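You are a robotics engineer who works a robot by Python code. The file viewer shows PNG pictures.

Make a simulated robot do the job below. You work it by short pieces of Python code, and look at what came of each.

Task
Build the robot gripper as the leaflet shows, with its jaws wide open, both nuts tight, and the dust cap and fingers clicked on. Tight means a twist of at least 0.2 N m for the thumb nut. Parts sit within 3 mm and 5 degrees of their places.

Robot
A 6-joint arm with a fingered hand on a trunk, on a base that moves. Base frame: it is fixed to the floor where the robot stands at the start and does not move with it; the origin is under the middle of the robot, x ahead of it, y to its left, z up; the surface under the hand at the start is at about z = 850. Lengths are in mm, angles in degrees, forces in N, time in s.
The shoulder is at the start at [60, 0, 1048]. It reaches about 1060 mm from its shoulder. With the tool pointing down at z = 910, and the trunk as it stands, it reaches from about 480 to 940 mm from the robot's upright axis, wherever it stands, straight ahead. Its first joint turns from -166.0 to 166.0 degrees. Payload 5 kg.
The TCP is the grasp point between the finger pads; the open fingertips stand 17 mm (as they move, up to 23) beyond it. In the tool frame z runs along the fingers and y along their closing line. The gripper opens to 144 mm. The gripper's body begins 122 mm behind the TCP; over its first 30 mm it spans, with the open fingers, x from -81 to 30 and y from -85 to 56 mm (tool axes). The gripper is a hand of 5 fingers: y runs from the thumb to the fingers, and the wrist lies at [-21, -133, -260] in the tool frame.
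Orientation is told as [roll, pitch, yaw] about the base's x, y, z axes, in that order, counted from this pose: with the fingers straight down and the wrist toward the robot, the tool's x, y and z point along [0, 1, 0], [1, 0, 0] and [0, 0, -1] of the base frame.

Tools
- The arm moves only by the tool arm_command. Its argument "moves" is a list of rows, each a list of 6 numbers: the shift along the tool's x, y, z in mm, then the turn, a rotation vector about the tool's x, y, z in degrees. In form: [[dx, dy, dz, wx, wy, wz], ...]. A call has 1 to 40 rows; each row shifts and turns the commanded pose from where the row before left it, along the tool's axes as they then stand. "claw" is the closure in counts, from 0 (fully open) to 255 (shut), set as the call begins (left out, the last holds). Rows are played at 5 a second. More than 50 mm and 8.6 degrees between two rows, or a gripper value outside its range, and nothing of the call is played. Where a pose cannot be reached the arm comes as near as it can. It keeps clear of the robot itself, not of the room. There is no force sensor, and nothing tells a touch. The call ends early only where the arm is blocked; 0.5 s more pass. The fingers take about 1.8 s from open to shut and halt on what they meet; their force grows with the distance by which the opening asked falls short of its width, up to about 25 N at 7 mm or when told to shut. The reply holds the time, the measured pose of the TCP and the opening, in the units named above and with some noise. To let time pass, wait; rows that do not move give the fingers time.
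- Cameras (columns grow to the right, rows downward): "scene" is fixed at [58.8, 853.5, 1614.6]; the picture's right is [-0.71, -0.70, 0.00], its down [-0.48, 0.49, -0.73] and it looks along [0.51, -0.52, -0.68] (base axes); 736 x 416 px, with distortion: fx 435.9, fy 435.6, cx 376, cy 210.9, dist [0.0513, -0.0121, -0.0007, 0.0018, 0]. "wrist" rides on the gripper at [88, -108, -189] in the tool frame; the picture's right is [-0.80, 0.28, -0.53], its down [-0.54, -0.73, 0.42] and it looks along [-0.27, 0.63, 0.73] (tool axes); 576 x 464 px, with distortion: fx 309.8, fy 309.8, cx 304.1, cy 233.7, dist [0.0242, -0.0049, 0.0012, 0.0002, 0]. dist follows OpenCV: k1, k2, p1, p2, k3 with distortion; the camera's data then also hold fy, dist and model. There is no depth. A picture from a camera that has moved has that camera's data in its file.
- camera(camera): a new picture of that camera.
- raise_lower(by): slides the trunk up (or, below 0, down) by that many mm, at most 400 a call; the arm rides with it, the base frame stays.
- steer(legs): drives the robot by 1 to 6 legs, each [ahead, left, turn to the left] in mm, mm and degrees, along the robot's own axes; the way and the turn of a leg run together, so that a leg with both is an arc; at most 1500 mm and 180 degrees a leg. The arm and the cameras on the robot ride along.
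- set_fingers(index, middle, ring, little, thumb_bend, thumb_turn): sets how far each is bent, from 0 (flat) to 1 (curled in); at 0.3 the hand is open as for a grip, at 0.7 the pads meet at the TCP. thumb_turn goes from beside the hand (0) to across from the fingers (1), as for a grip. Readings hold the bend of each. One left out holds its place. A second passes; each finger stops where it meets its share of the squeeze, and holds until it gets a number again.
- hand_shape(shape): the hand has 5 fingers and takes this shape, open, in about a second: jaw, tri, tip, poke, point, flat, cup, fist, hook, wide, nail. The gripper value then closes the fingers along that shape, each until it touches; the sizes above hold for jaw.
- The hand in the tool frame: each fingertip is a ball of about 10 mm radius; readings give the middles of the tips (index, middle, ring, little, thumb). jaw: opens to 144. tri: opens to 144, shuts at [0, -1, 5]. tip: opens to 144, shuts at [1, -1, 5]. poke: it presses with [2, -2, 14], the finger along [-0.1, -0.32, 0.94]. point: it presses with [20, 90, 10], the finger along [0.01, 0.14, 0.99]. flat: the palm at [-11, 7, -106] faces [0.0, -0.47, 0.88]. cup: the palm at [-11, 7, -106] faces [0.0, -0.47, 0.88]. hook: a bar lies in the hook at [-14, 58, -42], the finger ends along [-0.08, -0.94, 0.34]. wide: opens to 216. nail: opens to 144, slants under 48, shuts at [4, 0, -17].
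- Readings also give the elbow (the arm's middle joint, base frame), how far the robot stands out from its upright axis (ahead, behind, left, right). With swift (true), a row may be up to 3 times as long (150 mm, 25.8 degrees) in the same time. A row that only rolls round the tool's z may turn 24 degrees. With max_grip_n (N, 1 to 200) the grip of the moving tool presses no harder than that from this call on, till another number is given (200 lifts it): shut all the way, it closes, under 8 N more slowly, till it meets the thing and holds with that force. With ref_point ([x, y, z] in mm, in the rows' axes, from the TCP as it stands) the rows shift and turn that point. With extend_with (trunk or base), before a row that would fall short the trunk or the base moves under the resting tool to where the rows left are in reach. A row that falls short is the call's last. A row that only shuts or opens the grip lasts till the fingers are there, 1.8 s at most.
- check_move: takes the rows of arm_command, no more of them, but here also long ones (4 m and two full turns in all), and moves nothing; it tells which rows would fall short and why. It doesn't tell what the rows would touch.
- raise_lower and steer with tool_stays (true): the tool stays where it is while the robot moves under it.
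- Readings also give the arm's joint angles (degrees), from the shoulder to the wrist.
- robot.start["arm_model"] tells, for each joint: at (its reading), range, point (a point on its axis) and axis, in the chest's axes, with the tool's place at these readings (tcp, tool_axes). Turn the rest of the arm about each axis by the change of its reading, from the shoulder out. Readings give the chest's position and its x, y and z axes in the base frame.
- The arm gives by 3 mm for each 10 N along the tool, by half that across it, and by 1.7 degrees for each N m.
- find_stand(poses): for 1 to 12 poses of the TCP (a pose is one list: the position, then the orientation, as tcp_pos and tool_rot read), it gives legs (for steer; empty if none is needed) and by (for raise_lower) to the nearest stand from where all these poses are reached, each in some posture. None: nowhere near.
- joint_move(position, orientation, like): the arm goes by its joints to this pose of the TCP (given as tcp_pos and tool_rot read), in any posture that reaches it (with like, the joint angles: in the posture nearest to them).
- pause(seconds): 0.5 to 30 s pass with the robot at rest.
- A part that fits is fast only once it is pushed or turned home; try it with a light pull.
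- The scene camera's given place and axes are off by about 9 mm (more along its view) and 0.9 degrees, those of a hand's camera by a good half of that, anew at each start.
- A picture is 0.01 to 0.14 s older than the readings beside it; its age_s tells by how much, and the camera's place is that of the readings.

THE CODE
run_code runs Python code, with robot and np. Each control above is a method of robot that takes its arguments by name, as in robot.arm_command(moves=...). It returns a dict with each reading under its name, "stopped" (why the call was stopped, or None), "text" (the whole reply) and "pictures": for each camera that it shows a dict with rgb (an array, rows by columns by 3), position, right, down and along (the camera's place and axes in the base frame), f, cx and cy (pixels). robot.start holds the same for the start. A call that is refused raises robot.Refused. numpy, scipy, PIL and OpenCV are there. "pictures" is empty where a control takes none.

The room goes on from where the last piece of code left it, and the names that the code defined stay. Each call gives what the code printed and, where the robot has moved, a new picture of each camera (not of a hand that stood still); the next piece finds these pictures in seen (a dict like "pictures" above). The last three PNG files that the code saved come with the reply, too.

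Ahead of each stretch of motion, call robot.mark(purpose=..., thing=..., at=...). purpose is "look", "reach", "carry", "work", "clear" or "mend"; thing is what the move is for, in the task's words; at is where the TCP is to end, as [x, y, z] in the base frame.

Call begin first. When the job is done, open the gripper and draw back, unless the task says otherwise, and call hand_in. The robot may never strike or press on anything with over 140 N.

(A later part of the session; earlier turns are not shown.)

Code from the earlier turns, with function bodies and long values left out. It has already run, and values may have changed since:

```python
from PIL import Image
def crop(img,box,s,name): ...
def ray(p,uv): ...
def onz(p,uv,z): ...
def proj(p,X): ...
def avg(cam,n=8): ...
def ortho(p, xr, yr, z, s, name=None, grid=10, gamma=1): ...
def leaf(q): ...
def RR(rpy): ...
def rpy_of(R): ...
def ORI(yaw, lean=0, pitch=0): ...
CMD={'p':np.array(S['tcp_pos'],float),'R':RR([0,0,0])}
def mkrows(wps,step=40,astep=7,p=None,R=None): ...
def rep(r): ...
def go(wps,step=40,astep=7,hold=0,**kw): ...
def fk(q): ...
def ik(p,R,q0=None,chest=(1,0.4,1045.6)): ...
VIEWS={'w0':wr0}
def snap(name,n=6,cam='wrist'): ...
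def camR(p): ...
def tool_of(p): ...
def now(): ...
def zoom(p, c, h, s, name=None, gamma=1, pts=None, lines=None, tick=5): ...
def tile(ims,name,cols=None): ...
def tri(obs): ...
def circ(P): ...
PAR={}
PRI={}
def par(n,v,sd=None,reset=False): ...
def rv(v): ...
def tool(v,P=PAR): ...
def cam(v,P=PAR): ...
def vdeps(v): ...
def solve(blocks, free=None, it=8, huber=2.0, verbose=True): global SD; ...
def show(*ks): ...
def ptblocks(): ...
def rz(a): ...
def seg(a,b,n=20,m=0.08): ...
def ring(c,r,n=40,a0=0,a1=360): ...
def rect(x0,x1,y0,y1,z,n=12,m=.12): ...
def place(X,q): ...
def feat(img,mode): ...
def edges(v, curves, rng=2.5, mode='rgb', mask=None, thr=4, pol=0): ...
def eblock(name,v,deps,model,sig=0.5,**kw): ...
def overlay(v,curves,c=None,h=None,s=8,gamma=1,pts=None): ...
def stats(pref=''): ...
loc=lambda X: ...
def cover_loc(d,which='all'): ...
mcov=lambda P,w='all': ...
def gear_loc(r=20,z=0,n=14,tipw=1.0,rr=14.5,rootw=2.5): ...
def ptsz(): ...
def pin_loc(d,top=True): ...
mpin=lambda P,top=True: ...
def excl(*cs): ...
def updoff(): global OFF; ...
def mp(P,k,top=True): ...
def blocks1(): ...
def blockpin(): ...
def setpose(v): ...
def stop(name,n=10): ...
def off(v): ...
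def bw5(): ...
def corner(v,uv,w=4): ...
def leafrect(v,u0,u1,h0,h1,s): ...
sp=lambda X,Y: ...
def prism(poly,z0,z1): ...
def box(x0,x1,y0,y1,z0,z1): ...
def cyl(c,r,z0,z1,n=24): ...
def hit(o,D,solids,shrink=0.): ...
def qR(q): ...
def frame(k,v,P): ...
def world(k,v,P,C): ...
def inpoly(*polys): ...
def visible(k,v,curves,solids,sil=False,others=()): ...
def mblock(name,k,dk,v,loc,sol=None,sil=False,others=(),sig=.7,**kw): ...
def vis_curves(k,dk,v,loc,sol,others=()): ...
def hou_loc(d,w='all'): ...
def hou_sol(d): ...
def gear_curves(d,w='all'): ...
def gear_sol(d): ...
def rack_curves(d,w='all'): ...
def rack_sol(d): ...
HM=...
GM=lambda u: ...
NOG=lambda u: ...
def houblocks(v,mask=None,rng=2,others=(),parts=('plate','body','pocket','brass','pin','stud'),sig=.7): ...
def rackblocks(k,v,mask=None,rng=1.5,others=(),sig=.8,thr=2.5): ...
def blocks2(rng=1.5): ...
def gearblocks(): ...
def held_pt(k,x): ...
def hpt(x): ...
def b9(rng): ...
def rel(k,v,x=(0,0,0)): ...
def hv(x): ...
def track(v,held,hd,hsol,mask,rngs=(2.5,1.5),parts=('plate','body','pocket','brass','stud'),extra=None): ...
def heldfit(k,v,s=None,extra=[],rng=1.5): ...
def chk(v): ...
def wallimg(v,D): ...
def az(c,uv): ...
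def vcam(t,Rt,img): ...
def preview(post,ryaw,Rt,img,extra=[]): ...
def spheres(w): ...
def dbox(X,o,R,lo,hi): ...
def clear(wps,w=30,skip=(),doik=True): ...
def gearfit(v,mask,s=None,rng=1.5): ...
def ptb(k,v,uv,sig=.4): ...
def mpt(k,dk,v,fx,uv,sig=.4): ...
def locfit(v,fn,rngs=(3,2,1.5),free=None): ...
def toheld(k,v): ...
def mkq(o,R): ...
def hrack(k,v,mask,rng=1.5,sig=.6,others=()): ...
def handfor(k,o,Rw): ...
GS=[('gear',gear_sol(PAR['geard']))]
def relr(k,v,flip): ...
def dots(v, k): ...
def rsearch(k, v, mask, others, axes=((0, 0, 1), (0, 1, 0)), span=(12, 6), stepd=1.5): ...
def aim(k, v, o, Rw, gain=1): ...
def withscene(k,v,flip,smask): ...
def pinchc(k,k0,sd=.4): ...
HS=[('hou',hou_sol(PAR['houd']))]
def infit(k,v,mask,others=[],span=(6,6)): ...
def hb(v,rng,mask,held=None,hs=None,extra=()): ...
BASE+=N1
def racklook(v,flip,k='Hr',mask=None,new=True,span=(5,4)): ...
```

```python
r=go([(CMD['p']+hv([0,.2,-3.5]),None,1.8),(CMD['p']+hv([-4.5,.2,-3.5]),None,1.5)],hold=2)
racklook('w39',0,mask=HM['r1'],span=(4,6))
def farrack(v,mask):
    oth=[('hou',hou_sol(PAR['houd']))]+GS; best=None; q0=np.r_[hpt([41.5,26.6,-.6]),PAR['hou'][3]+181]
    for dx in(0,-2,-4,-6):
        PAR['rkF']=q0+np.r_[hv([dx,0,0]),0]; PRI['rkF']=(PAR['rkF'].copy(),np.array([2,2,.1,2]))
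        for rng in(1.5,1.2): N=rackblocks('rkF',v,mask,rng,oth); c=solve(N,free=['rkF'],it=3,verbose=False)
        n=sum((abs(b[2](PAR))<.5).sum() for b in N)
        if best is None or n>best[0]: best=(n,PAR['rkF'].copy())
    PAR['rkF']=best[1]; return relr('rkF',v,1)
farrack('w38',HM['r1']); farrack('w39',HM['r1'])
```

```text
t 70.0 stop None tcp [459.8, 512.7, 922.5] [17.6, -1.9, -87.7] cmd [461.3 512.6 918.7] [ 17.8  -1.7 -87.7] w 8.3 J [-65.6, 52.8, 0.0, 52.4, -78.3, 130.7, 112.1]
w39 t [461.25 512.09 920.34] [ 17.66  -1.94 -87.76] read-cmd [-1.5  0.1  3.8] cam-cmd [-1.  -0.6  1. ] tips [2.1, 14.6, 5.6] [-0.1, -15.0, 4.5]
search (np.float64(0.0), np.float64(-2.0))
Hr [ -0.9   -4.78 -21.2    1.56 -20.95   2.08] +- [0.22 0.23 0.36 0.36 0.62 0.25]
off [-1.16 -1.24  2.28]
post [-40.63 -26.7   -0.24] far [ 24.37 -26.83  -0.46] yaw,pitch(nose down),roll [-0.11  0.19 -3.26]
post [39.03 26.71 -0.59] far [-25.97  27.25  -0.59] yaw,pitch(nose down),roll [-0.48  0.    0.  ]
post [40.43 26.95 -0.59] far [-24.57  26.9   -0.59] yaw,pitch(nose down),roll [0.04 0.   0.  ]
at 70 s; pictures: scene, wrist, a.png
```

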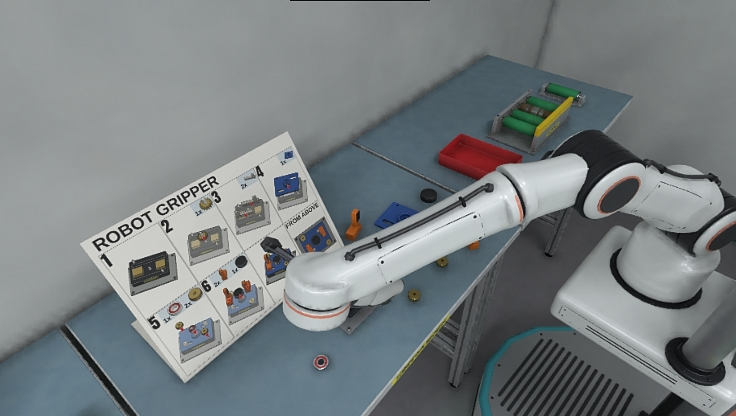

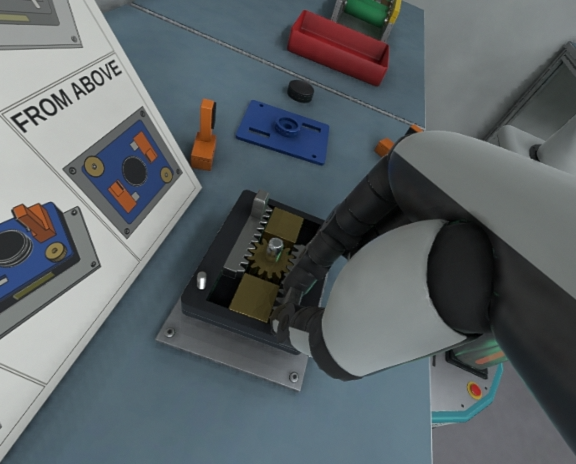

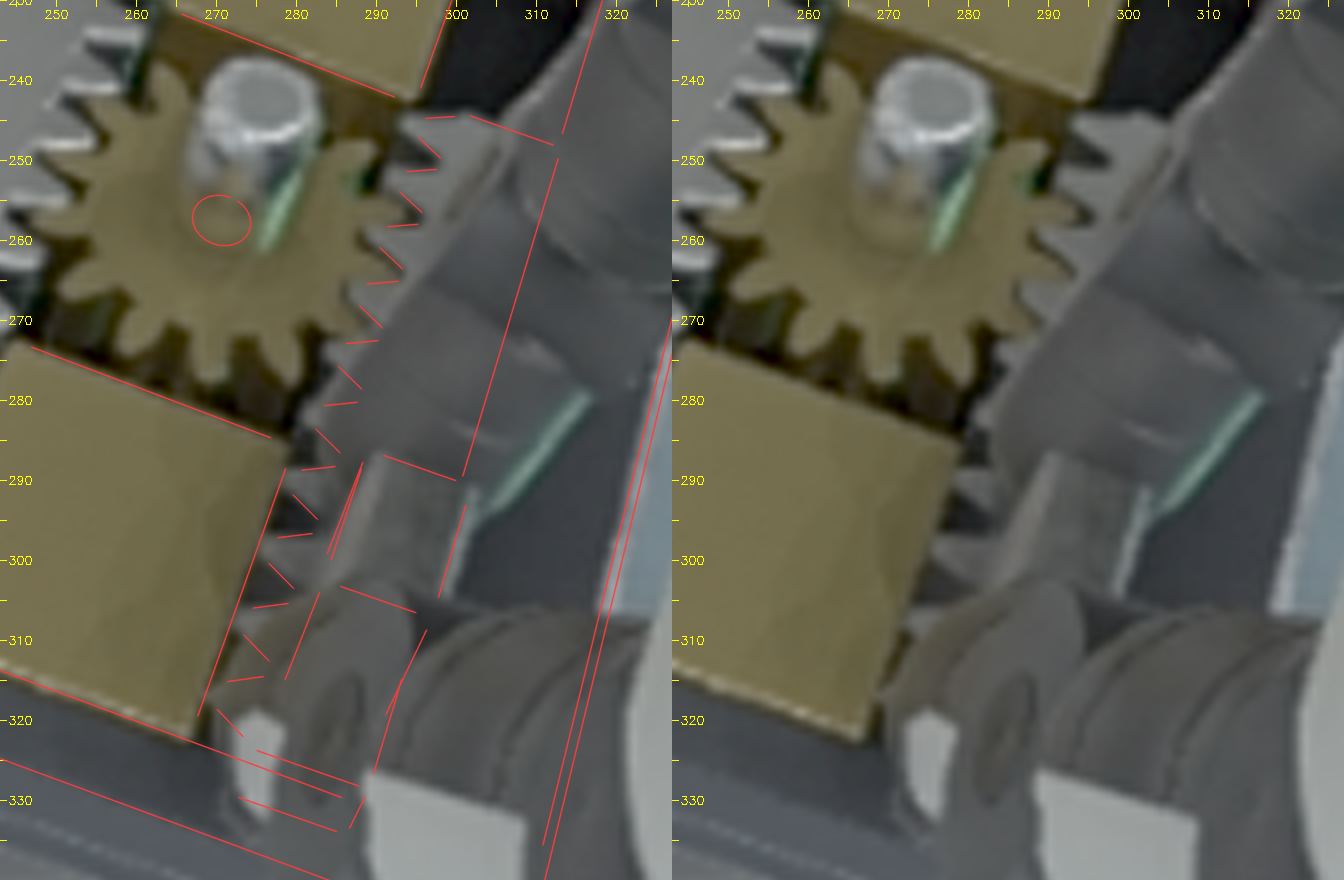

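```python
r=go([(CMD['p']+hv([-1.7,0,0]),None,.9)],hold=2)
racklook('w40',0,mask=HM['r1'],span=(3,3)); farrack('w40',HM['r1'])
robot.mark(purpose='clear',thing='rack',at=[463,510,960])
r=go([(CMD['p']+hv([.3,0,.8]),None)],claw=200,hold=3)
r=go([(CMD['p']+[0,0,36],None)],step=15)
w41=stop('w41'); HM['w41']=HM['w28']
par('rkN',[*hpt([-41.8,-26.6,-.6]),PAR['hou'][3]],[2,2,2,2],reset=True)
for rng in(3,2,1.5): N1=hb('w41',rng,HM['w28'],'rkN'); solve(N1,free=['d_w41'],it=4,verbose=False)
farrack('w41',HM['w28'])
for rng in(2,1.5,1.2): solve(rackblocks('rkN','w41',HM['w28'],rng,HS+GS),free=['rkN'],it=3,verbose=False)
relr('rkN','w41',0)
tile([overlay('w41',vis_curves('rkN','rackd','w41',rack_curves,rack_sol,HS)+vis_curves('rkF','rackd','w41',rack_curves,rack_sol,HS),c=(255,285),h=(70,80),s=6,gamma=.6)],'a.png')
```

```text
t 70.9 stop None tcp [459.5, 514.6, 922.2] [17.8, -2.0, -87.9] cmd [461.1 514.3 918.7] [ 17.8  -1.7 -87.7] w 8.3 J [-65.6, 53.2, 0.0, 51.8, -78.7, 131.2, 111.6]
w40 t [460.6  513.66 920.56] [ 17.65  -2.02 -87.97] read-cmd [-1.6  0.3  3.5] cam-cmd [-2.4 -1.2  2. ] tips [2.1, 14.6, 5.6] [-0.1, -15.0, 4.5]
search (np.float64(1.0), np.float64(0.0))
Hr [ -0.19  -5.11 -21.14   2.05 -20.93   0.68] +- [0.23 0.23 0.36 0.35 0.63 0.25]
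off [-0.89 -1.89  2.14]
post [-40.93 -26.85  -0.4 ] far [ 24.06 -26.73   1.02] yaw,pitch(nose down),roll [ 0.11 -1.25 -3.31]
post [40.5  26.99 -0.59] far [-24.5   26.9   -0.59] yaw,pitch(nose down),roll [0.08 0.   0.  ]
t 72.8 stop None tcp [459.8, 515.5, 921.4] [17.8, -1.9, -87.8] cmd [461.2 514.  919.5] [ 17.8  -1.7 -87.7] w 31.5 J [-65.6, 53.2, 0.0, 51.7, -78.7, 131.3, 111.6]
t 73.9 stop None tcp [462.3, 513.1, 958.4] [17.7, -1.7, -87.7] cmd [461.2 514.  955.5] [ 17.8  -1.7 -87.7] w 31.5 J [-65.4, 51.6, 0.0, 49.3, -83.3, 137.1, 105.2]
w41 t [462.69 512.85 957.22] [ 17.68  -1.87 -87.78] read-cmd [ 1.1 -0.9  2.9] cam-cmd [ 1.  -1.6  2.2] tips [-0.2, 25.0, 5.8] [0.0, -27.5, 3.7]
post [40.66 26.97 -0.59] far [-24.34  27.47  -0.59] yaw,pitch(nose down),roll [-0.44  0.    0.  ]
post [-42.37 -27.31  -0.05] far [ 22.63 -26.84  -0.05] yaw,pitch(nose down),roll [0.41 0.   0.  ]
at 74 s; pictures: scene, wrist, a.png
```

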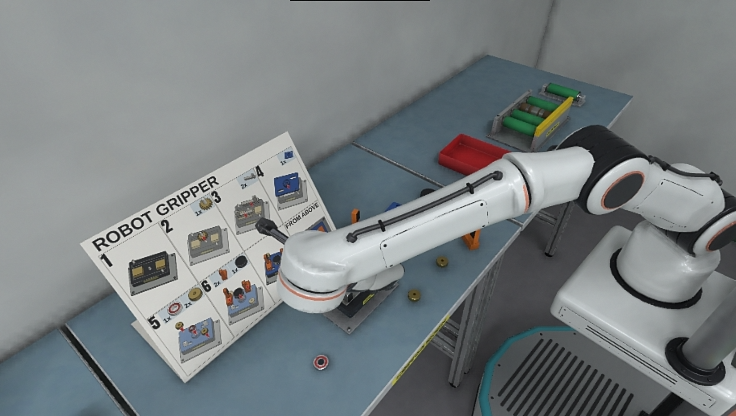

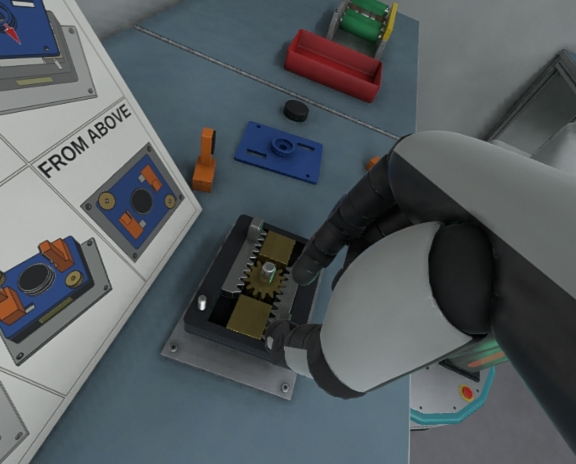

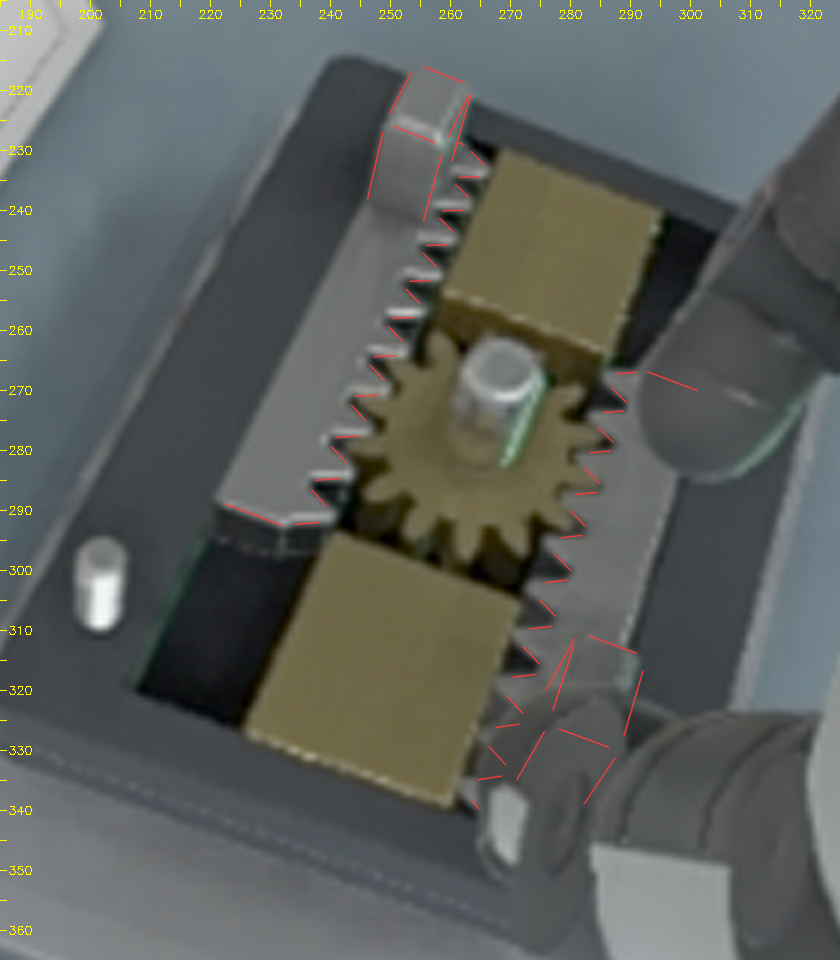

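```python
BASE+=N1
tile([overlay('w41',mcov(PAR),c=(279,152),h=(48,34),s=10,gamma=.7),zoom(w41,(296,111),(24,20),12,gamma=.5),zoom(VIEWS['w24'],(48,196),(48,34),10,gamma=.7),zoom(VIEWS['w14'],(75,192),(36,28),12,gamma=.7),zoom(VIEWS['w24'],(257,102),(24,20),16,gamma=.7),zoom(VIEWS['w2'],(210,440),(36,28),12,gamma=.5)],'a.png',2)
```

```text
at 74 s; pictures: none, as the robot has not moved
```

```python
def tile(ims,name,cols=None,mx=1700):
    cols=cols or len(ims); H=max(i.shape[0] for i in ims); W=max(i.shape[1] for i in ims)
    out=np.zeros((H*int(np.ceil(len(ims)/cols)),W*cols,3),np.uint8)
    for k,i in enumerate(ims): out[k//cols*H:k//cols*H+i.shape[0],k%cols*W:k%cols*W+i.shape[1]]=i
    im=Image.fromarray(out); f=mx/max(im.size)
    if f<1: im=im.resize((int(im.width*f),int(im.height*f)),Image.LANCZOS)
    im.save(name)
tile([overlay('w41',mcov(PAR),c=(279,148),h=(28,20),s=10,gamma=.7),zoom(w41,(296,111),(28,20),10,gamma=.5),zoom(VIEWS['w24'],(48,196),(46,33),6,gamma=.7),zoom(VIEWS['w14'],(75,192),(28,20),10,gamma=.7),zoom(VIEWS['w24'],(257,102),(28,20),10,gamma=.7),zoom(VIEWS['w0'],(62,243),(28,20),10,gamma=.5)],'a.png',3)
```

```text
at 74 s; pictures: a.png
```

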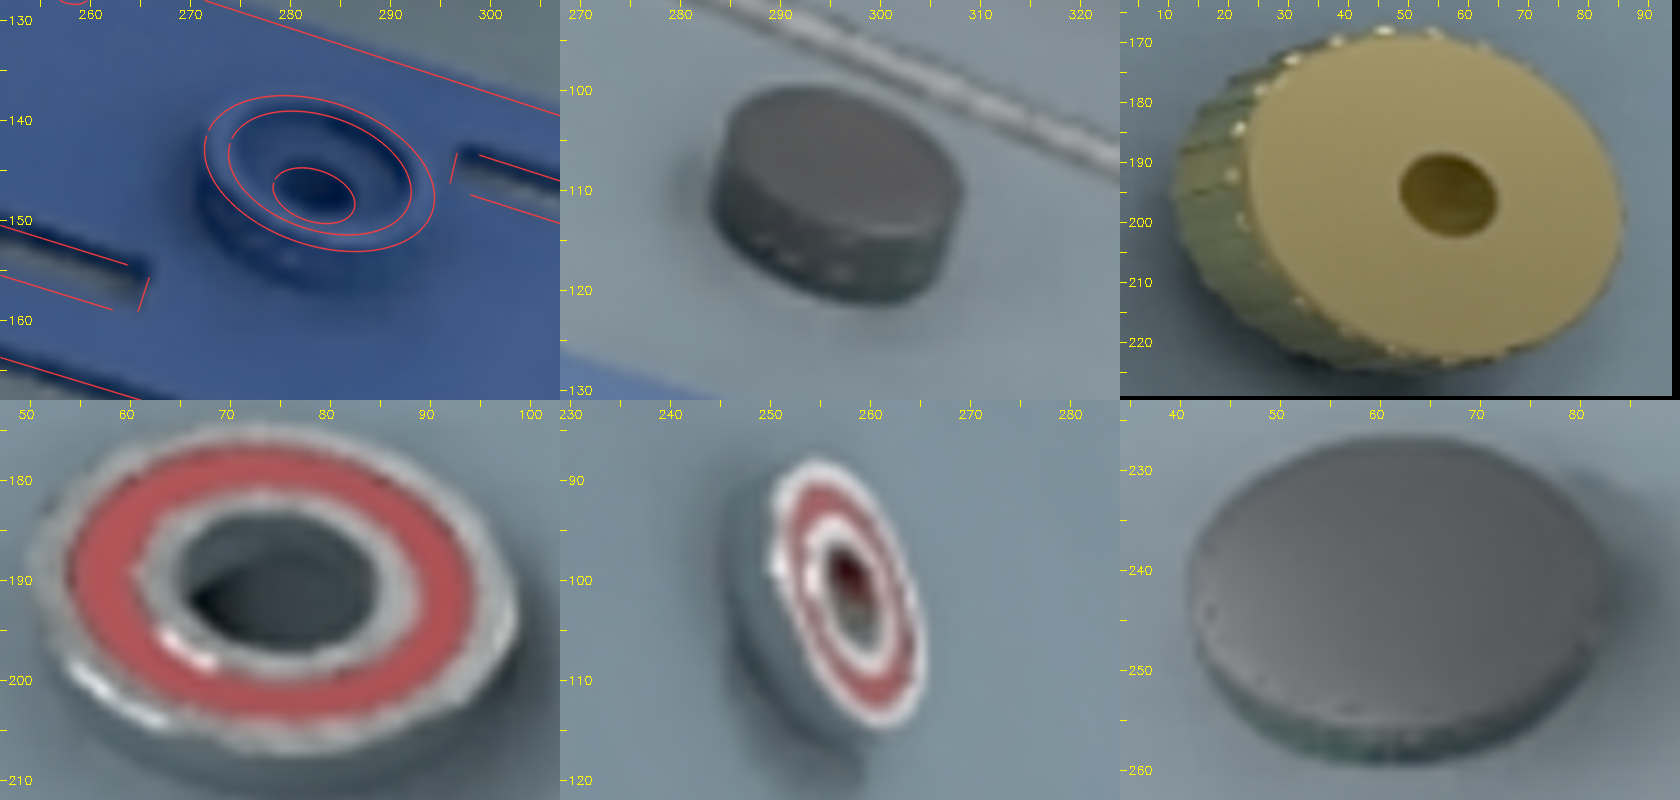

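```python
for rng in(2,1.5):
    N=[eblock('boss',v,['cov','covd'],lambda P:mcov(P,'boss')[:2],mode='rgb',rng=rng,sig=.7,thr=3) for v in('w32','w41')]+[eblock('cov','w41',['cov','covd'],lambda P:mcov(P,'plate')[:4],mode='blue',rng=2,sig=1.0)]
    solve(BASE+N,it=2)
BASE+=N; show('covd','cov','hou','mount')
def cy_curves(d,w='all'):
    R,H,r=d[:3]; C=[]
    if w in('all','top'): C+=[ring((0,0,0),R,90)]
    if w in('all','bot'): C+=[ring((0,0,-H),R,90)]
    if w in('all','hole') and r>.5: C+=[ring((0,0,0),r,40)]
    if w in('all','red') and len(d)>3: C+=[ring((0,0,0),d[3],70),ring((0,0,0),d[4],50)]
    return C
def cy_sol(d): return [cyl((0,0),d[0],-d[1],0,48)]
def cyblocks(k,dk,v,mask=None,rng=1.5,parts=('top','bot','hole'),others=(),sig=.6):
    return [mblock(k+w,k,dk,v,lambda d,w=w:cy_curves(d,w),cy_sol,rng=rng,mask=mask,others=others,thr=3,sig=sig*(1.5 if w=='bot' else 1),mode='red' if w=='red' else 'rgb') for w in parts]
ZT=PAR['cov'][2]-4; print('table',ZT,PAR['hou'][2]+PAR['houd'][2],PAR['pin'][2])
for v in('w9','w10','w14','w15','w22','w23','w24','w25','w26','w27'):
    m={'w9':NOG,'w10':NOG,'w14':NOG,'w15':HM['w15'],'w27':HM['w15']}.get(v,HM['w21'])
    for rng in(2,1.5): solve(houblocks(v,m,rng,(),('plate','brass','stud')),free=['d_'+v],it=3,verbose=False)
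X,_=tri([(cam('w14'),(75,190)),(cam('w24'),(257.8,101.2)),(cam('s0'),(320.5,361.5))]); print(X,_)
par('brg',[*X,0],[9,9,9,.01],reset=True); par('brgd',[14,8,6,12,8.3],[1,2,1,1,1],reset=True)
X,_=tri([(cam('w24'),(57,195.5)),(cam('s0'),(414,293.8))]); print(X,_)
par('nut1',[*X,0],[9,9,9,.01],reset=True); par('nutd',[13,12,3.2],[1,3,1],reset=True)
X2=onz(cam('s0'),(441.8,260.0),X[2]); print(X2); par('nut2',[*X2,0],[9,9,9,.01],reset=True)
X,_=tri([(cam('w0'),(62,241)),(cam('w41'),(296.3,107.2)),(cam('s0'),(428.3,193.3))]); print(X,_)
par('cap',[*X,0],[9,9,9,.01],reset=True); par('capd',[21,16,0],[2,3,.01],reset=True)
for rng in(3,2,1.5):
    N=[]
    for v in('w9','w14','w15','w22','w24','w27','s0'): N+=cyblocks('brg','brgd',v,None,min(rng,1.5),('top','bot','hole','red') if v!='s0' else('top',))
    for v in('w22','w23','w24','w26','w27','s0'): N+=cyblocks('nut1','nutd',v,None,rng if v!='s0' else 1)
    N+=cyblocks('nut2','nutd','s0',None,1)+[('z',['nut1','nut2'],lambda P:(P['nut1'][2:3]-P['nut2'][2])/.1)]
    for v in('w0','w1','w2','w32','w41','s0'): N+=cyblocks('cap','capd',v,None,rng if v!='s0' else 1,('top','bot'))
    solve(N,free=['brg','brgd','nut1','nut2','nutd','cap','capd'],it=4)
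show('brg','brgd','nut1','nut2','nutd','cap','capd')
```

```text
cost 2206.5
cost 2135.5
covd [63.22 49.3  46.03 40.02  3.13 20.17 49.86 21.09 31.98 17.81 14.18 10.99  6.4   6.7 ] +- [0.05 0.05 0.04 0.04 0.04 0.07 0.08 0.06 0.06 0.04 0.04 0.17 0.04 0.67]
cov [558.8  232.66 855.4   11.64] +- [0.34 0.29 0.45 0.07]
hou [491.84 473.22 899.38 -85.9 ] +- [0.31 0.29 0.45 0.06]
mount [-7.08  6.85  3.85  0.46 -0.18  0.28] +- [0.29 0.32 0.41 0.04 0.04 0.05]
table 851.398406401472 855.2516965600967 861.5620779894149
[421.14706627 625.43904802 858.68302871] [array([-1.13,  0.27]), array([0.3 , 0.57]), array([-0.03, -0.03])]
[392.17898855 392.67817307 867.1274871 ] [array([0.28, 0.16]), array([0.04, 0.02])]
[408.03999509 278.29500038 867.1274871 ]
[577.49254478 118.11584245 865.17538306] [array([ 0.24, -0.3 ]), array([ 0.12, -0.05]), array([0.04, 0.12])]
cost 1388.1
cost 1236.6
cost 1079.9
brg [421.51 624.98 858.88  -0.  ] +- [0.03 0.05 0.07 0.01]
brgd [13.81  7.93  5.85 11.52  8.09] +- [0.03 0.13 0.04 0.03 0.03]
nut1 [392.04 392.74 866.7   -0.  ] +- [0.04 0.11 0.22 0.01]
nut2 [407.6  278.59 866.7   -0.  ] +- [0.36 0.41 0.24 0.01]
nutd [12.8  10.49  3.34] +- [0.02 0.11 0.02]
cap [577.08 117.84 865.45  -0.  ] +- [0.07 0.08 0.13 0.01]
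capd [21.86 13.89  0.  ] +- [0.05 0.3  0.01]
at 74 s; pictures: none, as the robot has not moved
```

```python
robot.mark(purpose='reach',thing='cover',at=[559,233,870])
Rc=ORI(-27); cv=PAR['cov'][:3]
wp=[((490,430,985),ORI(-66,11)),((545,275,960),ORI(-33,2)),(cv+[0,2,52],Rc)]
clear(wp,w=70)
r=robot.hand_shape(shape='tri'); print(r['fingertips'])
r=go(wp,step=42,claw=150,hold=1); print(r['fingertips'])
w42=stop('w42'); s42=snap('s42',8,'scene')
tile([overlay('w42',mcov(PAR),c=(270,315),h=(120,120),s=4,gamma=.7),zoom(s42,(405,205),(40,40),12,gamma=.7)],'a.png')
```

```text
{'leaf': (108, 0, [514.0, 364.0, 974.0]), 'fA': (52, 0, [529.0, 319.0, 967.0]), 'fB': (75, 4, [559.0, 235.0, 907.0]), 'hou': (43, 3, [468.0, 493.0, 963.0]), 'wall': (298, 1, [559.0, 235.0, 907.0]), 'table': (37, 3, [559.0, 235.0, 907.0])} ikerr 0.0
qmin [-64.  11.   0.  59. -78.  54.  81.] qmax [-37.  45.   0. 115. -62. 127. 108.] maxstep [3. 6. 0. 8. 4. 8. 4.]
[[11.2, 77.8, 4.9], [-13.2, 72.5, 5.2], [-35.2, -10.4, -78.9], [-51.1, -11.1, -88.1], [0.5, -81.0, 2.9]]
t 77.6 stop None tcp [556.9, 232.7, 909.5] [-0.2, 0.1, -27.0] cmd [558.8 234.7 907.4] [  0.   0. -27.] w 58.4 J [-36.6, 11.4, 0.0, 115.8, -62.6, 53.6, 82.1]
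[[12.0, 38.6, 6.0], [-12.3, 40.1, 5.7], [-35.2, -10.4, -78.9], [-51.7, -11.6, -88.1], [0.5, -41.9, 3.5]]
w42 t [558.6  233.04 908.14] [ -0.22   0.11 -27.01] read-cmd [-1.9 -2.   2.1] cam-cmd [-1.1 -2.   0.1] tips [12.0, 38.6, 6.0] [0.5, -41.9, 3.5]
at 78 s; pictures: scene, wrist, a.png
```

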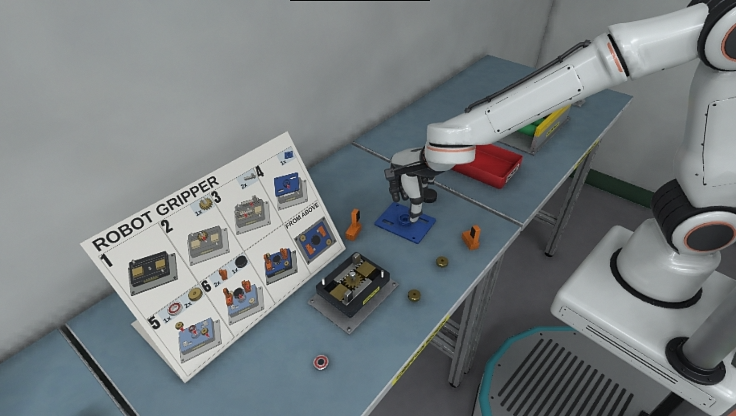

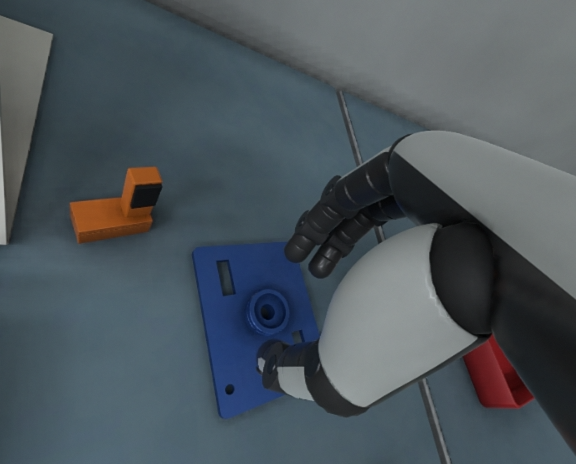

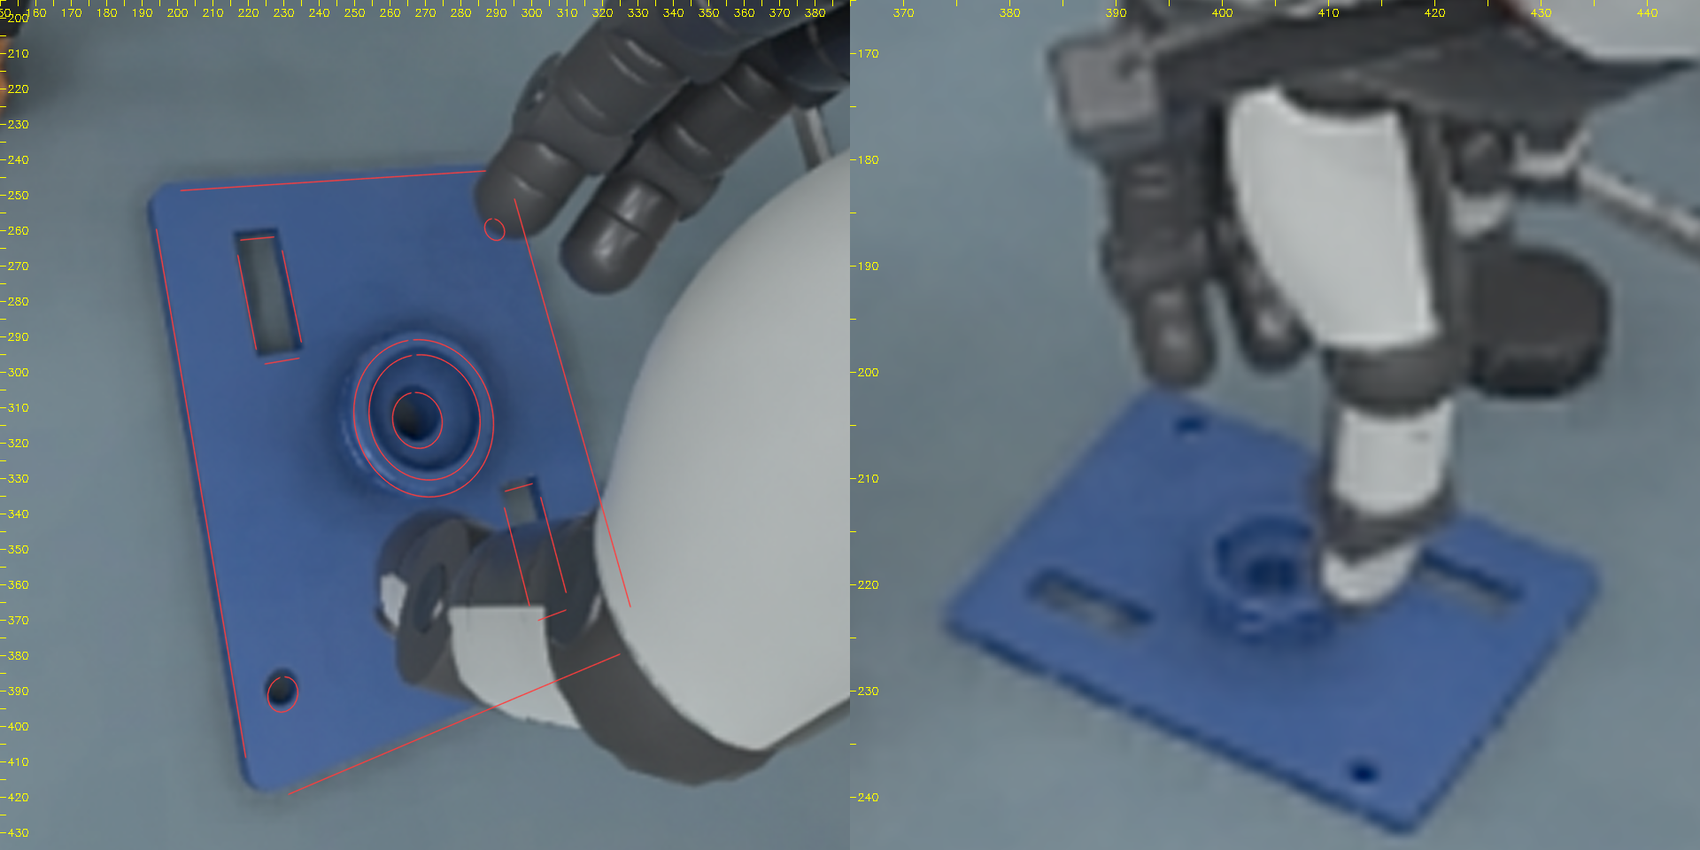

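```python
HM['w42']=inpoly([(280,248),(295,210),(335,172),(390,145),(576,100),(576,464),(480,345),(350,422),(258,392),(252,350),(270,335),(316,336),(330,290),(305,280)])
def covb(k,v,mask,rng,sig=.6,others=()):
    B=[mblock('cp',k,'covd',v,lambda d:cover_loc(d,'plate'),cov_sol,mode='rgb',rng=rng,mask=mask,sig=sig,thr=4,others=others),mblock('cb',k,'covd',v,lambda d:cover_loc(d,'boss')[:2],cov_sol,mode='rgb',rng=min(rng,2),mask=mask,sig=1.0,thr=3,others=others)]
    return B
def cov_sol(d): return [cyl((0,0),d[9],0,d[11],36)]
N=locfit('w42',lambda rng:[eblock('cov','w42',['cov','covd'],lambda P:mcov(P,'plate')[4:],mode='blue',rng=rng,sig=.6,mask=HM['w42']),eblock('cov2','w42',['cov','covd'],lambda P:mcov(P,'plate')[1:2],mode='blue',rng=rng,sig=.6,mask=HM['w42'])]+covb('cov','w42',HM['w42'],rng)[1:])
o=off('w42'); print(o)
tg=cv+[0,0,15.3]-Rc@[0,.5,0]
r=go([(tg-o+[0,0,14],Rc),(tg-o,Rc,7)],claw=160,hold=2)
w43=stop('w43'); print(r['fingertips']); HM['w43']=inpoly([(278,252),(293,212),(335,172),(390,145),(576,100),(576,464),(480,345),(350,420),(258,390),(253,345),(270,330),(316,332),(330,290),(305,284)])
N=locfit('w43',lambda rng:[eblock('cov','w43',['cov','covd'],lambda P:mcov(P,'plate')[4:],mode='blue',rng=rng,sig=.6,mask=HM['w43']),eblock('cov2','w43',['cov','covd'],lambda P:mcov(P,'plate')[1:2],mode='blue',rng=rng,sig=.6,mask=HM['w43'])]+covb('cov','w43',HM['w43'],rng)[1:])
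t,R=tool('w43'); print('cover centre in tool',R.T@(PAR['cov'][:3]-t),off('w43'))
tile([overlay('w43',mcov(PAR),c=(280,305),h=(75,70),s=6,gamma=.7)],'a.png')
```

```text
[-1.45245917 -2.87599285 -0.82507498]
t 79.0 stop None tcp [559.5, 235.7, 873.0] [-0.2, 0.0, -27.2] cmd [559.8 235.8 871.5] [  0.   0. -27.] w 54.2 J [-36.8, 15.1, 0.0, 116.6, -65.2, 50.4, 88.3]
w43 t [561.27 235.12 872.77] [ -0.24   0.04 -27.22] read-cmd [-0.3 -0.1  1.5] cam-cmd [ 2.3 -0.9  2.3] tips [11.9, 36.8, 4.5] [-0.1, -37.4, 3.7]
[[11.9, 36.8, 4.5], [-12.7, 36.9, 5.6], [-35.1, -10.7, -78.7], [-51.2, -11.4, -87.5], [-0.1, -37.4, 3.7]]
cover centre in tool [-2.06044761 -0.18429947 16.7271654 ] [ 0.1434474  -1.29886529  0.59315418]
at 79 s; pictures: scene, wrist, a.png
```

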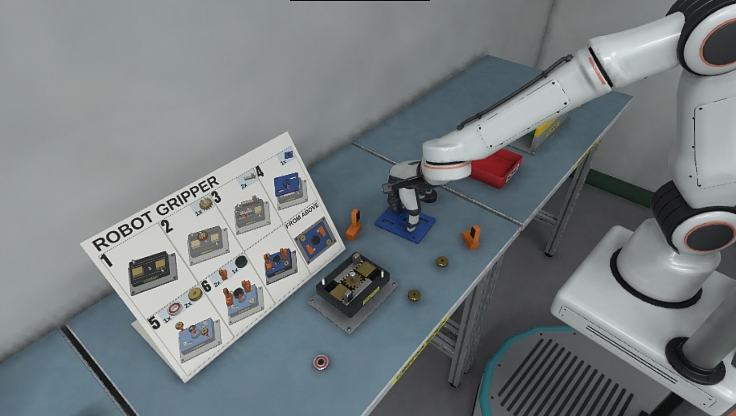

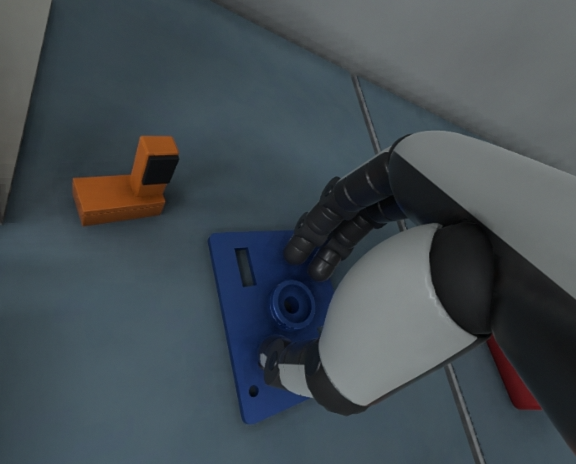

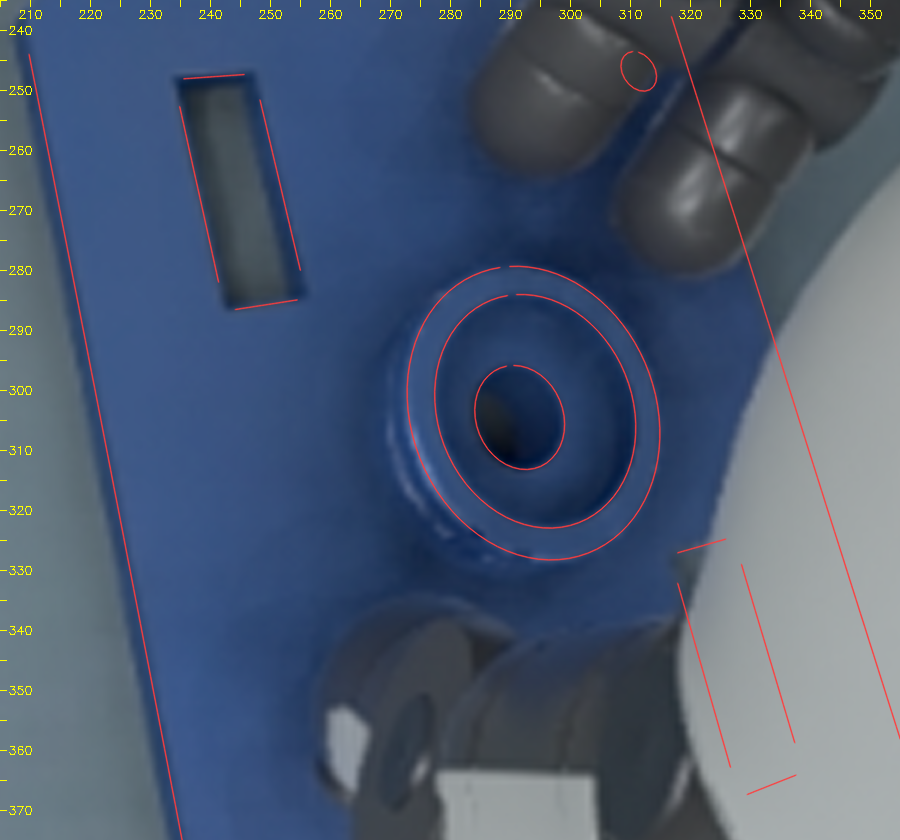

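```python
r=go([(CMD['p']+Rc@[-1.8,0,2.2],None)],hold=1)
r=robot.arm_command(moves=[[0]*6],claw=255,max_grip_n=15); rep(r); print(r['fingertips'])
w44=stop('w44')
robot.mark(purpose='carry',thing='cover',at=[492,473,919])
r=go([(CMD['p']+[0,0,8],None,4),(CMD['p']+[0,0,28],None,10)]); print(r['fingertips'])
w45=stop('w45'); s45=snap('s45',8,'scene')
tile([overlay('w44',mcov(PAR),c=(270,325),h=(75,110),s=4,gamma=.7),zoom(w45,(270,325),(75,110),4,gamma=.7),zoom(s45,(405,205),(36,44),10,gamma=.7)],'a.png')
```

```text
t 79.6 stop None tcp [558.3, 234.0, 872.1] [-0.2, 0.0, -27.2] cmd [559.  234.2 869.3] [  0.   0. -27.] w 54.2 J [-36.7, 15.1, 0.0, 116.9, -65.5, 50.2, 88.7]
t 80.3 stop None tcp [556.9, 235.2, 871.4] [-0.2, 0.1, -27.2] cmd [559.  234.2 869.3] [  0.   0. -27.] w 42.2 J [-36.7, 15.0, 0.0, 116.9, -65.2, 50.2, 88.4]
[[12.4, 30.9, 4.5], [-12.9, 28.7, 5.4], [-35.1, -10.7, -78.7], [-51.2, -11.4, -87.5], [0.4, -32.1, 3.6]]
w44 t [558.54 233.68 870.95] [ -0.27   0.31 -27.24] read-cmd [-2.1  1.   2.1] cam-cmd [-1.7 -1.6  2.8] tips [12.4, 30.9, 4.5] [0.4, -32.1, 3.6]
t 81.6 stop None tcp [558.1, 234.4, 899.5] [-0.2, 0.0, -27.2] cmd [559.  234.2 897.3] [  0.   0. -27.] w 13.6 J [-36.7, 12.5, 0.0, 115.9, -63.3, 52.9, 83.8]
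[[12.0, 12.8, 5.6], [-12.8, 25.9, 5.9], [-35.1, -10.7, -78.7], [-51.2, -11.4, -87.5], [0.2, -15.8, 3.7]]
w45 t [559.36 233.54 898.59] [ -0.27   0.09 -27.23] read-cmd [-0.9  0.2  2.2] cam-cmd [-0.4 -1.2  1.6] tips [12.0, 12.8, 5.6] [0.2, -15.8, 3.7]
at 82 s; pictures: scene, wrist, a.png
```

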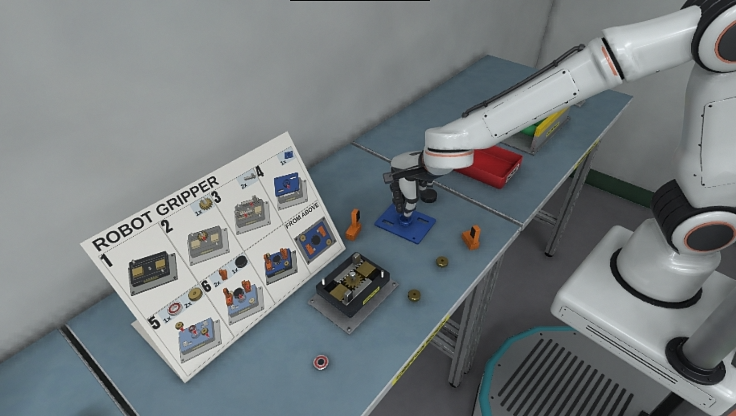

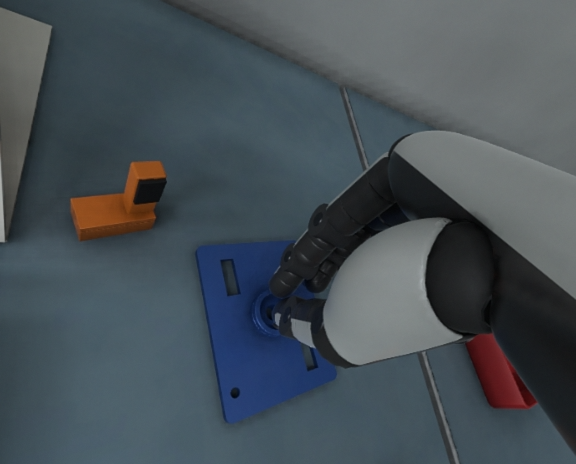

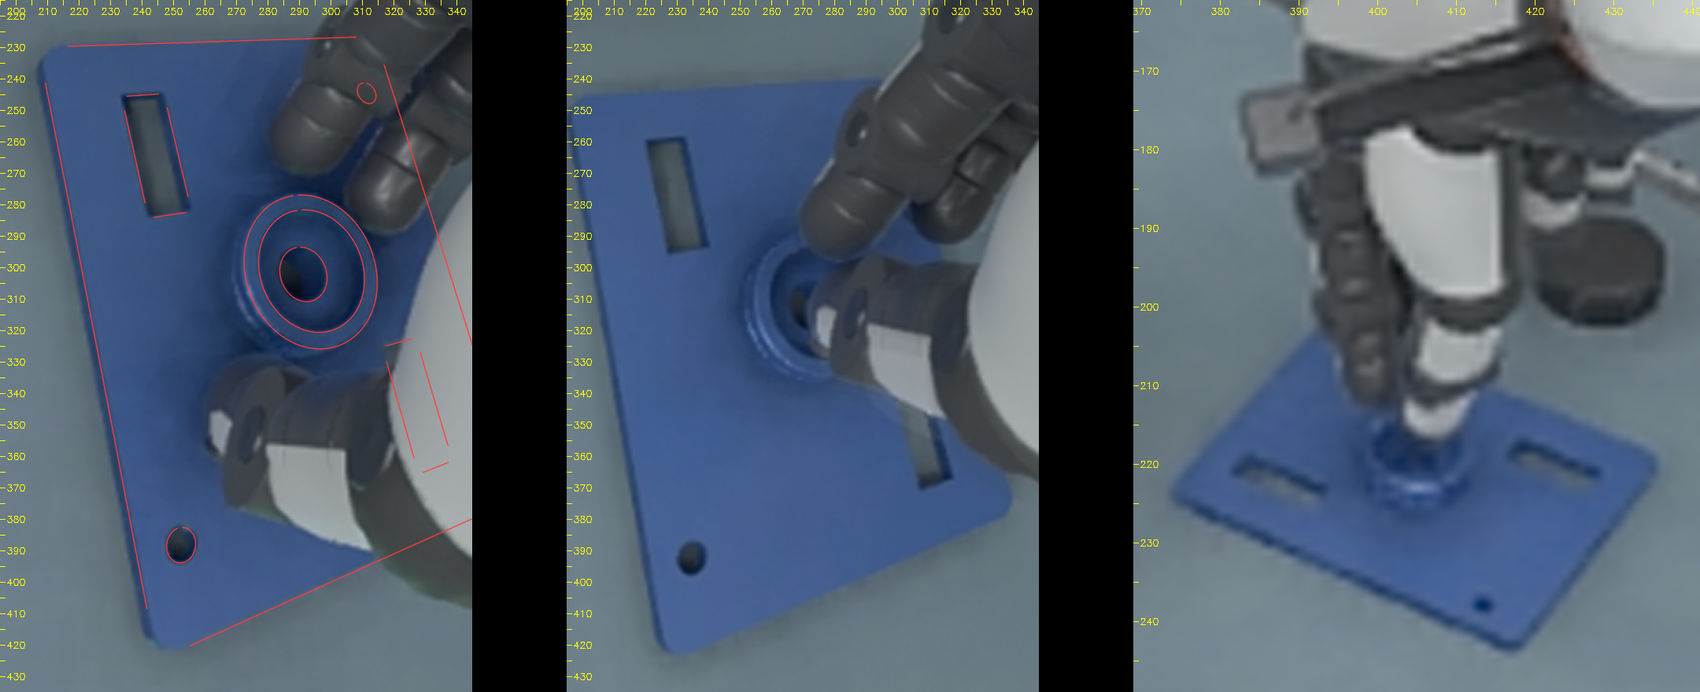

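```python
robot.mark(purpose='mend',thing='cover',at=[558,233,873])
Rc=ORI(-27,0,-1.5)
tg=cv+[0,0,17.4]-Rc@[0,.5,0]; o=np.array([-.3,-1.4,.3])
r=go([(tg-o+[0,0,16],Rc)],claw=165,hold=4)
r=go([(tg-o,Rc,5)],hold=2); print(r['fingertips'])
def covlook(v):
    stop(v); HM[v]=HM['w43']
    N=locfit(v,lambda rng:[eblock('cov',v,['cov','covd'],lambda P:mcov(P,'plate')[4:],mode='blue',rng=rng,sig=.6,mask=HM[v]),eblock('cov2',v,['cov','covd'],lambda P:mcov(P,'plate')[1:2],mode='blue',rng=rng,sig=.6,mask=HM[v])]+covb('cov',v,HM[v],rng)[1:])
    t,R=tool(v); print('cover centre in tool',R.T@(PAR['cov'][:3]-t),off(v))
covlook('w46')
```

```text
t 83.2 stop None tcp [558.4, 234.9, 891.8] [0.1, -1.2, -26.8] cmd [558.7 234.3 888.5] [  0.   -1.5 -27. ] w 51.2 J [-37.3, 13.0, 0.0, 117.1, -66.1, 51.8, 87.5]
t 84.9 stop None tcp [557.9, 233.7, 874.0] [-0.3, -1.3, -27.0] cmd [558.7 234.3 872.5] [  0.   -1.5 -27. ] w 51.2 J [-37.4, 14.6, 0.0, 117.7, -67.9, 50.9, 90.7]
[[12.4, 35.3, 4.5], [-12.2, 35.9, 5.1], [-35.1, -10.7, -78.7], [-50.9, -11.4, -87.4], [0.0, -36.7, 3.7]]
w46 t [559.61 233.2  873.67] [ -0.24  -1.49 -27.13] read-cmd [-0.8 -0.6  1.5] cam-cmd [ 1.2 -1.8  2. ] tips [12.4, 35.3, 4.5] [0.0, -36.7, 3.7]
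cover centre in tool [ 0.35299174 -1.34471566 18.13021618] [ 0.80488115 -2.27062752  1.07316168]
at 85 s; pictures: scene, wrist
```

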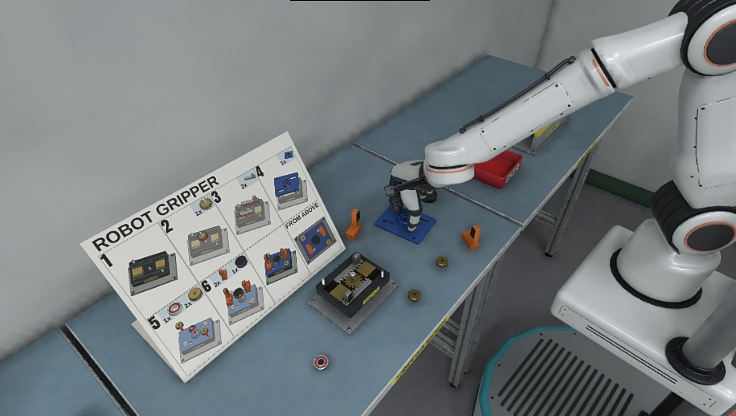

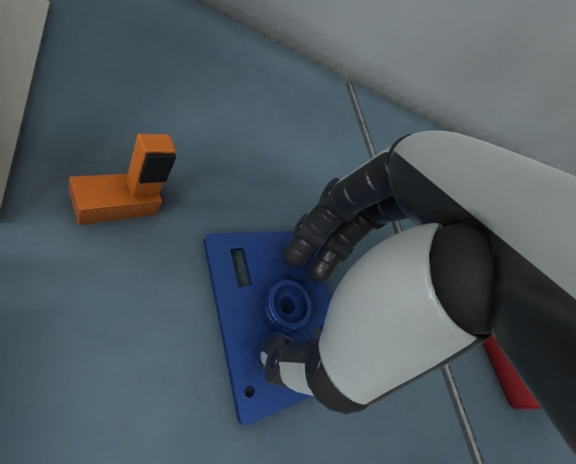

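```python
r=go([(CMD['p']+Rc@[0,-1.2,1.1],None)],hold=0)
r=robot.arm_command(moves=[[0]*6]*6,claw=255,max_grip_n=15); rep(r); print(r['fingertips'],r['bend'])
covlook('w47')
tile([overlay('w47',mcov(PAR),c=(285,305),h=(55,55),s=7,gamma=.7)],'a.png')
```

```text
t 85.5 stop None tcp [557.4, 234.1, 875.3] [-0.3, -1.5, -27.0] cmd [557.6 234.8 871.4] [  0.   -1.5 -27. ] w 51.2 J [-37.6, 14.6, 0.0, 117.8, -68.0, 50.8, 91.0]
t 88.2 stop None tcp [555.5, 234.5, 876.5] [-0.1, -1.4, -27.1] cmd [557.6 234.8 871.4] [  0.   -1.5 -27. ] w 27.1 J [-37.6, 14.5, 0.0, 117.8, -67.8, 51.0, 90.8]
[[12.3, 20.9, 5.6], [-12.3, 23.1, 5.7], [-34.2, -8.6, -84.7], [-51.7, -11.2, -93.4], [0.0, -23.8, 3.2]] [0.63, 0.63, 0.98, 0.99, 0.63, 1.0]
w47 t [557.76 233.93 874.39] [ -0.13  -1.41 -27.11] read-cmd [-2.1 -0.3  5.1] cam-cmd [ 0.1 -1.4  4. ] tips [12.3, 20.9, 5.6] [0.0, -23.8, 3.2]
cover centre in tool [ 0.39064946  0.5402563  19.2667986 ] [ 0.11636648 -2.00690225  3.29201984]
at 88 s; pictures: scene, wrist, a.png
```

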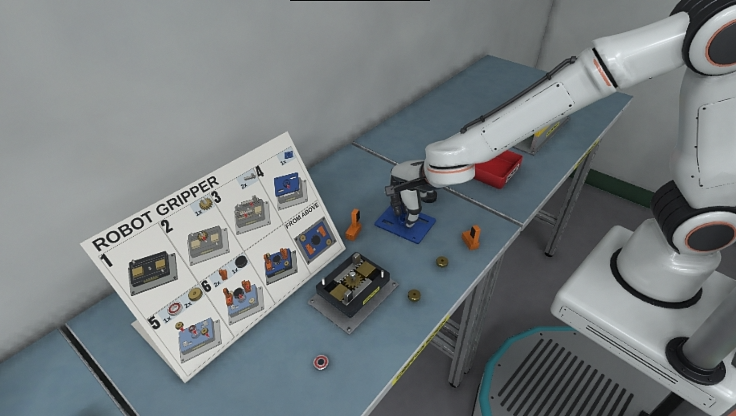

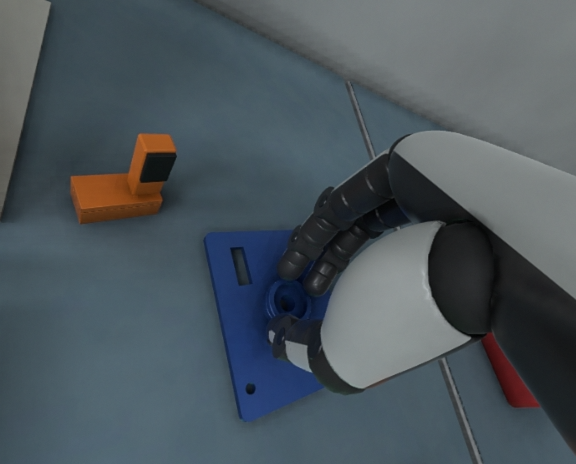

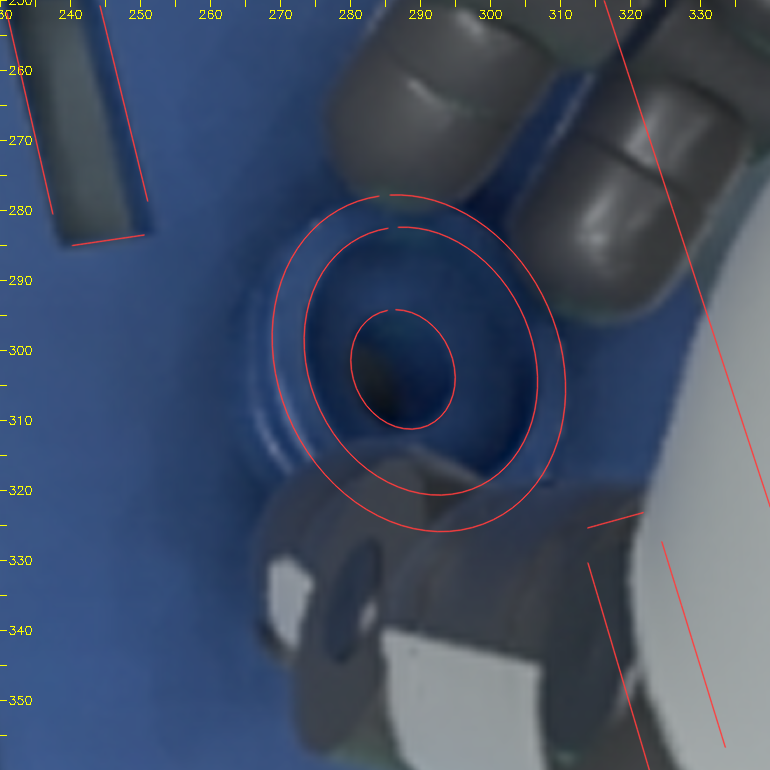

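```python
Rc=ORI(-27,0,-2.7)
r=go([(CMD['p'],None)],claw=172,hold=4); print(r['fingertips'])
r=go([(CMD['p']+[0,0,-3.4],Rc,2)],hold=1); print(r['fingertips'])
covlook('w48')
```

```text
t 90.4 stop None tcp [556.7, 235.0, 874.9] [-0.2, -1.4, -27.0] cmd [557.6 234.8 871.4] [  0.   -1.5 -27. ] w 47.1 J [-37.6, 14.6, 0.0, 117.8, -68.0, 50.9, 90.9]
[[13.2, 34.6, 5.0], [-11.9, 33.0, 6.2], [-35.6, -10.2, -79.0], [-52.0, -10.5, -87.0], [0.1, -35.3, 4.5]]
t 91.3 stop None tcp [555.6, 234.4, 874.0] [-0.1, -2.2, -27.1] cmd [557.6 234.8 868. ] [  0.   -2.7 -27. ] w 47.6 J [-38.0, 14.7, 0.0, 118.2, -69.4, 50.9, 92.7]
[[13.2, 34.6, 5.0], [-11.9, 33.0, 6.2], [-35.6, -10.2, -79.0], [-52.0, -10.5, -87.0], [0.2, -34.2, 4.3]]
w48 t [558.08 233.89 871.92] [ -0.1   -2.19 -27.15] read-cmd [-2.  -0.4  6. ] cam-cmd [ 1.  -1.4  5.9] tips [13.2, 34.6, 5.0] [0.2, -34.2, 4.3]
cover centre in tool [-0.36951774  0.33975614 16.76724839] [ 0.49131511 -1.35780059  4.18525421]
at 91 s; pictures: scene, wrist
```

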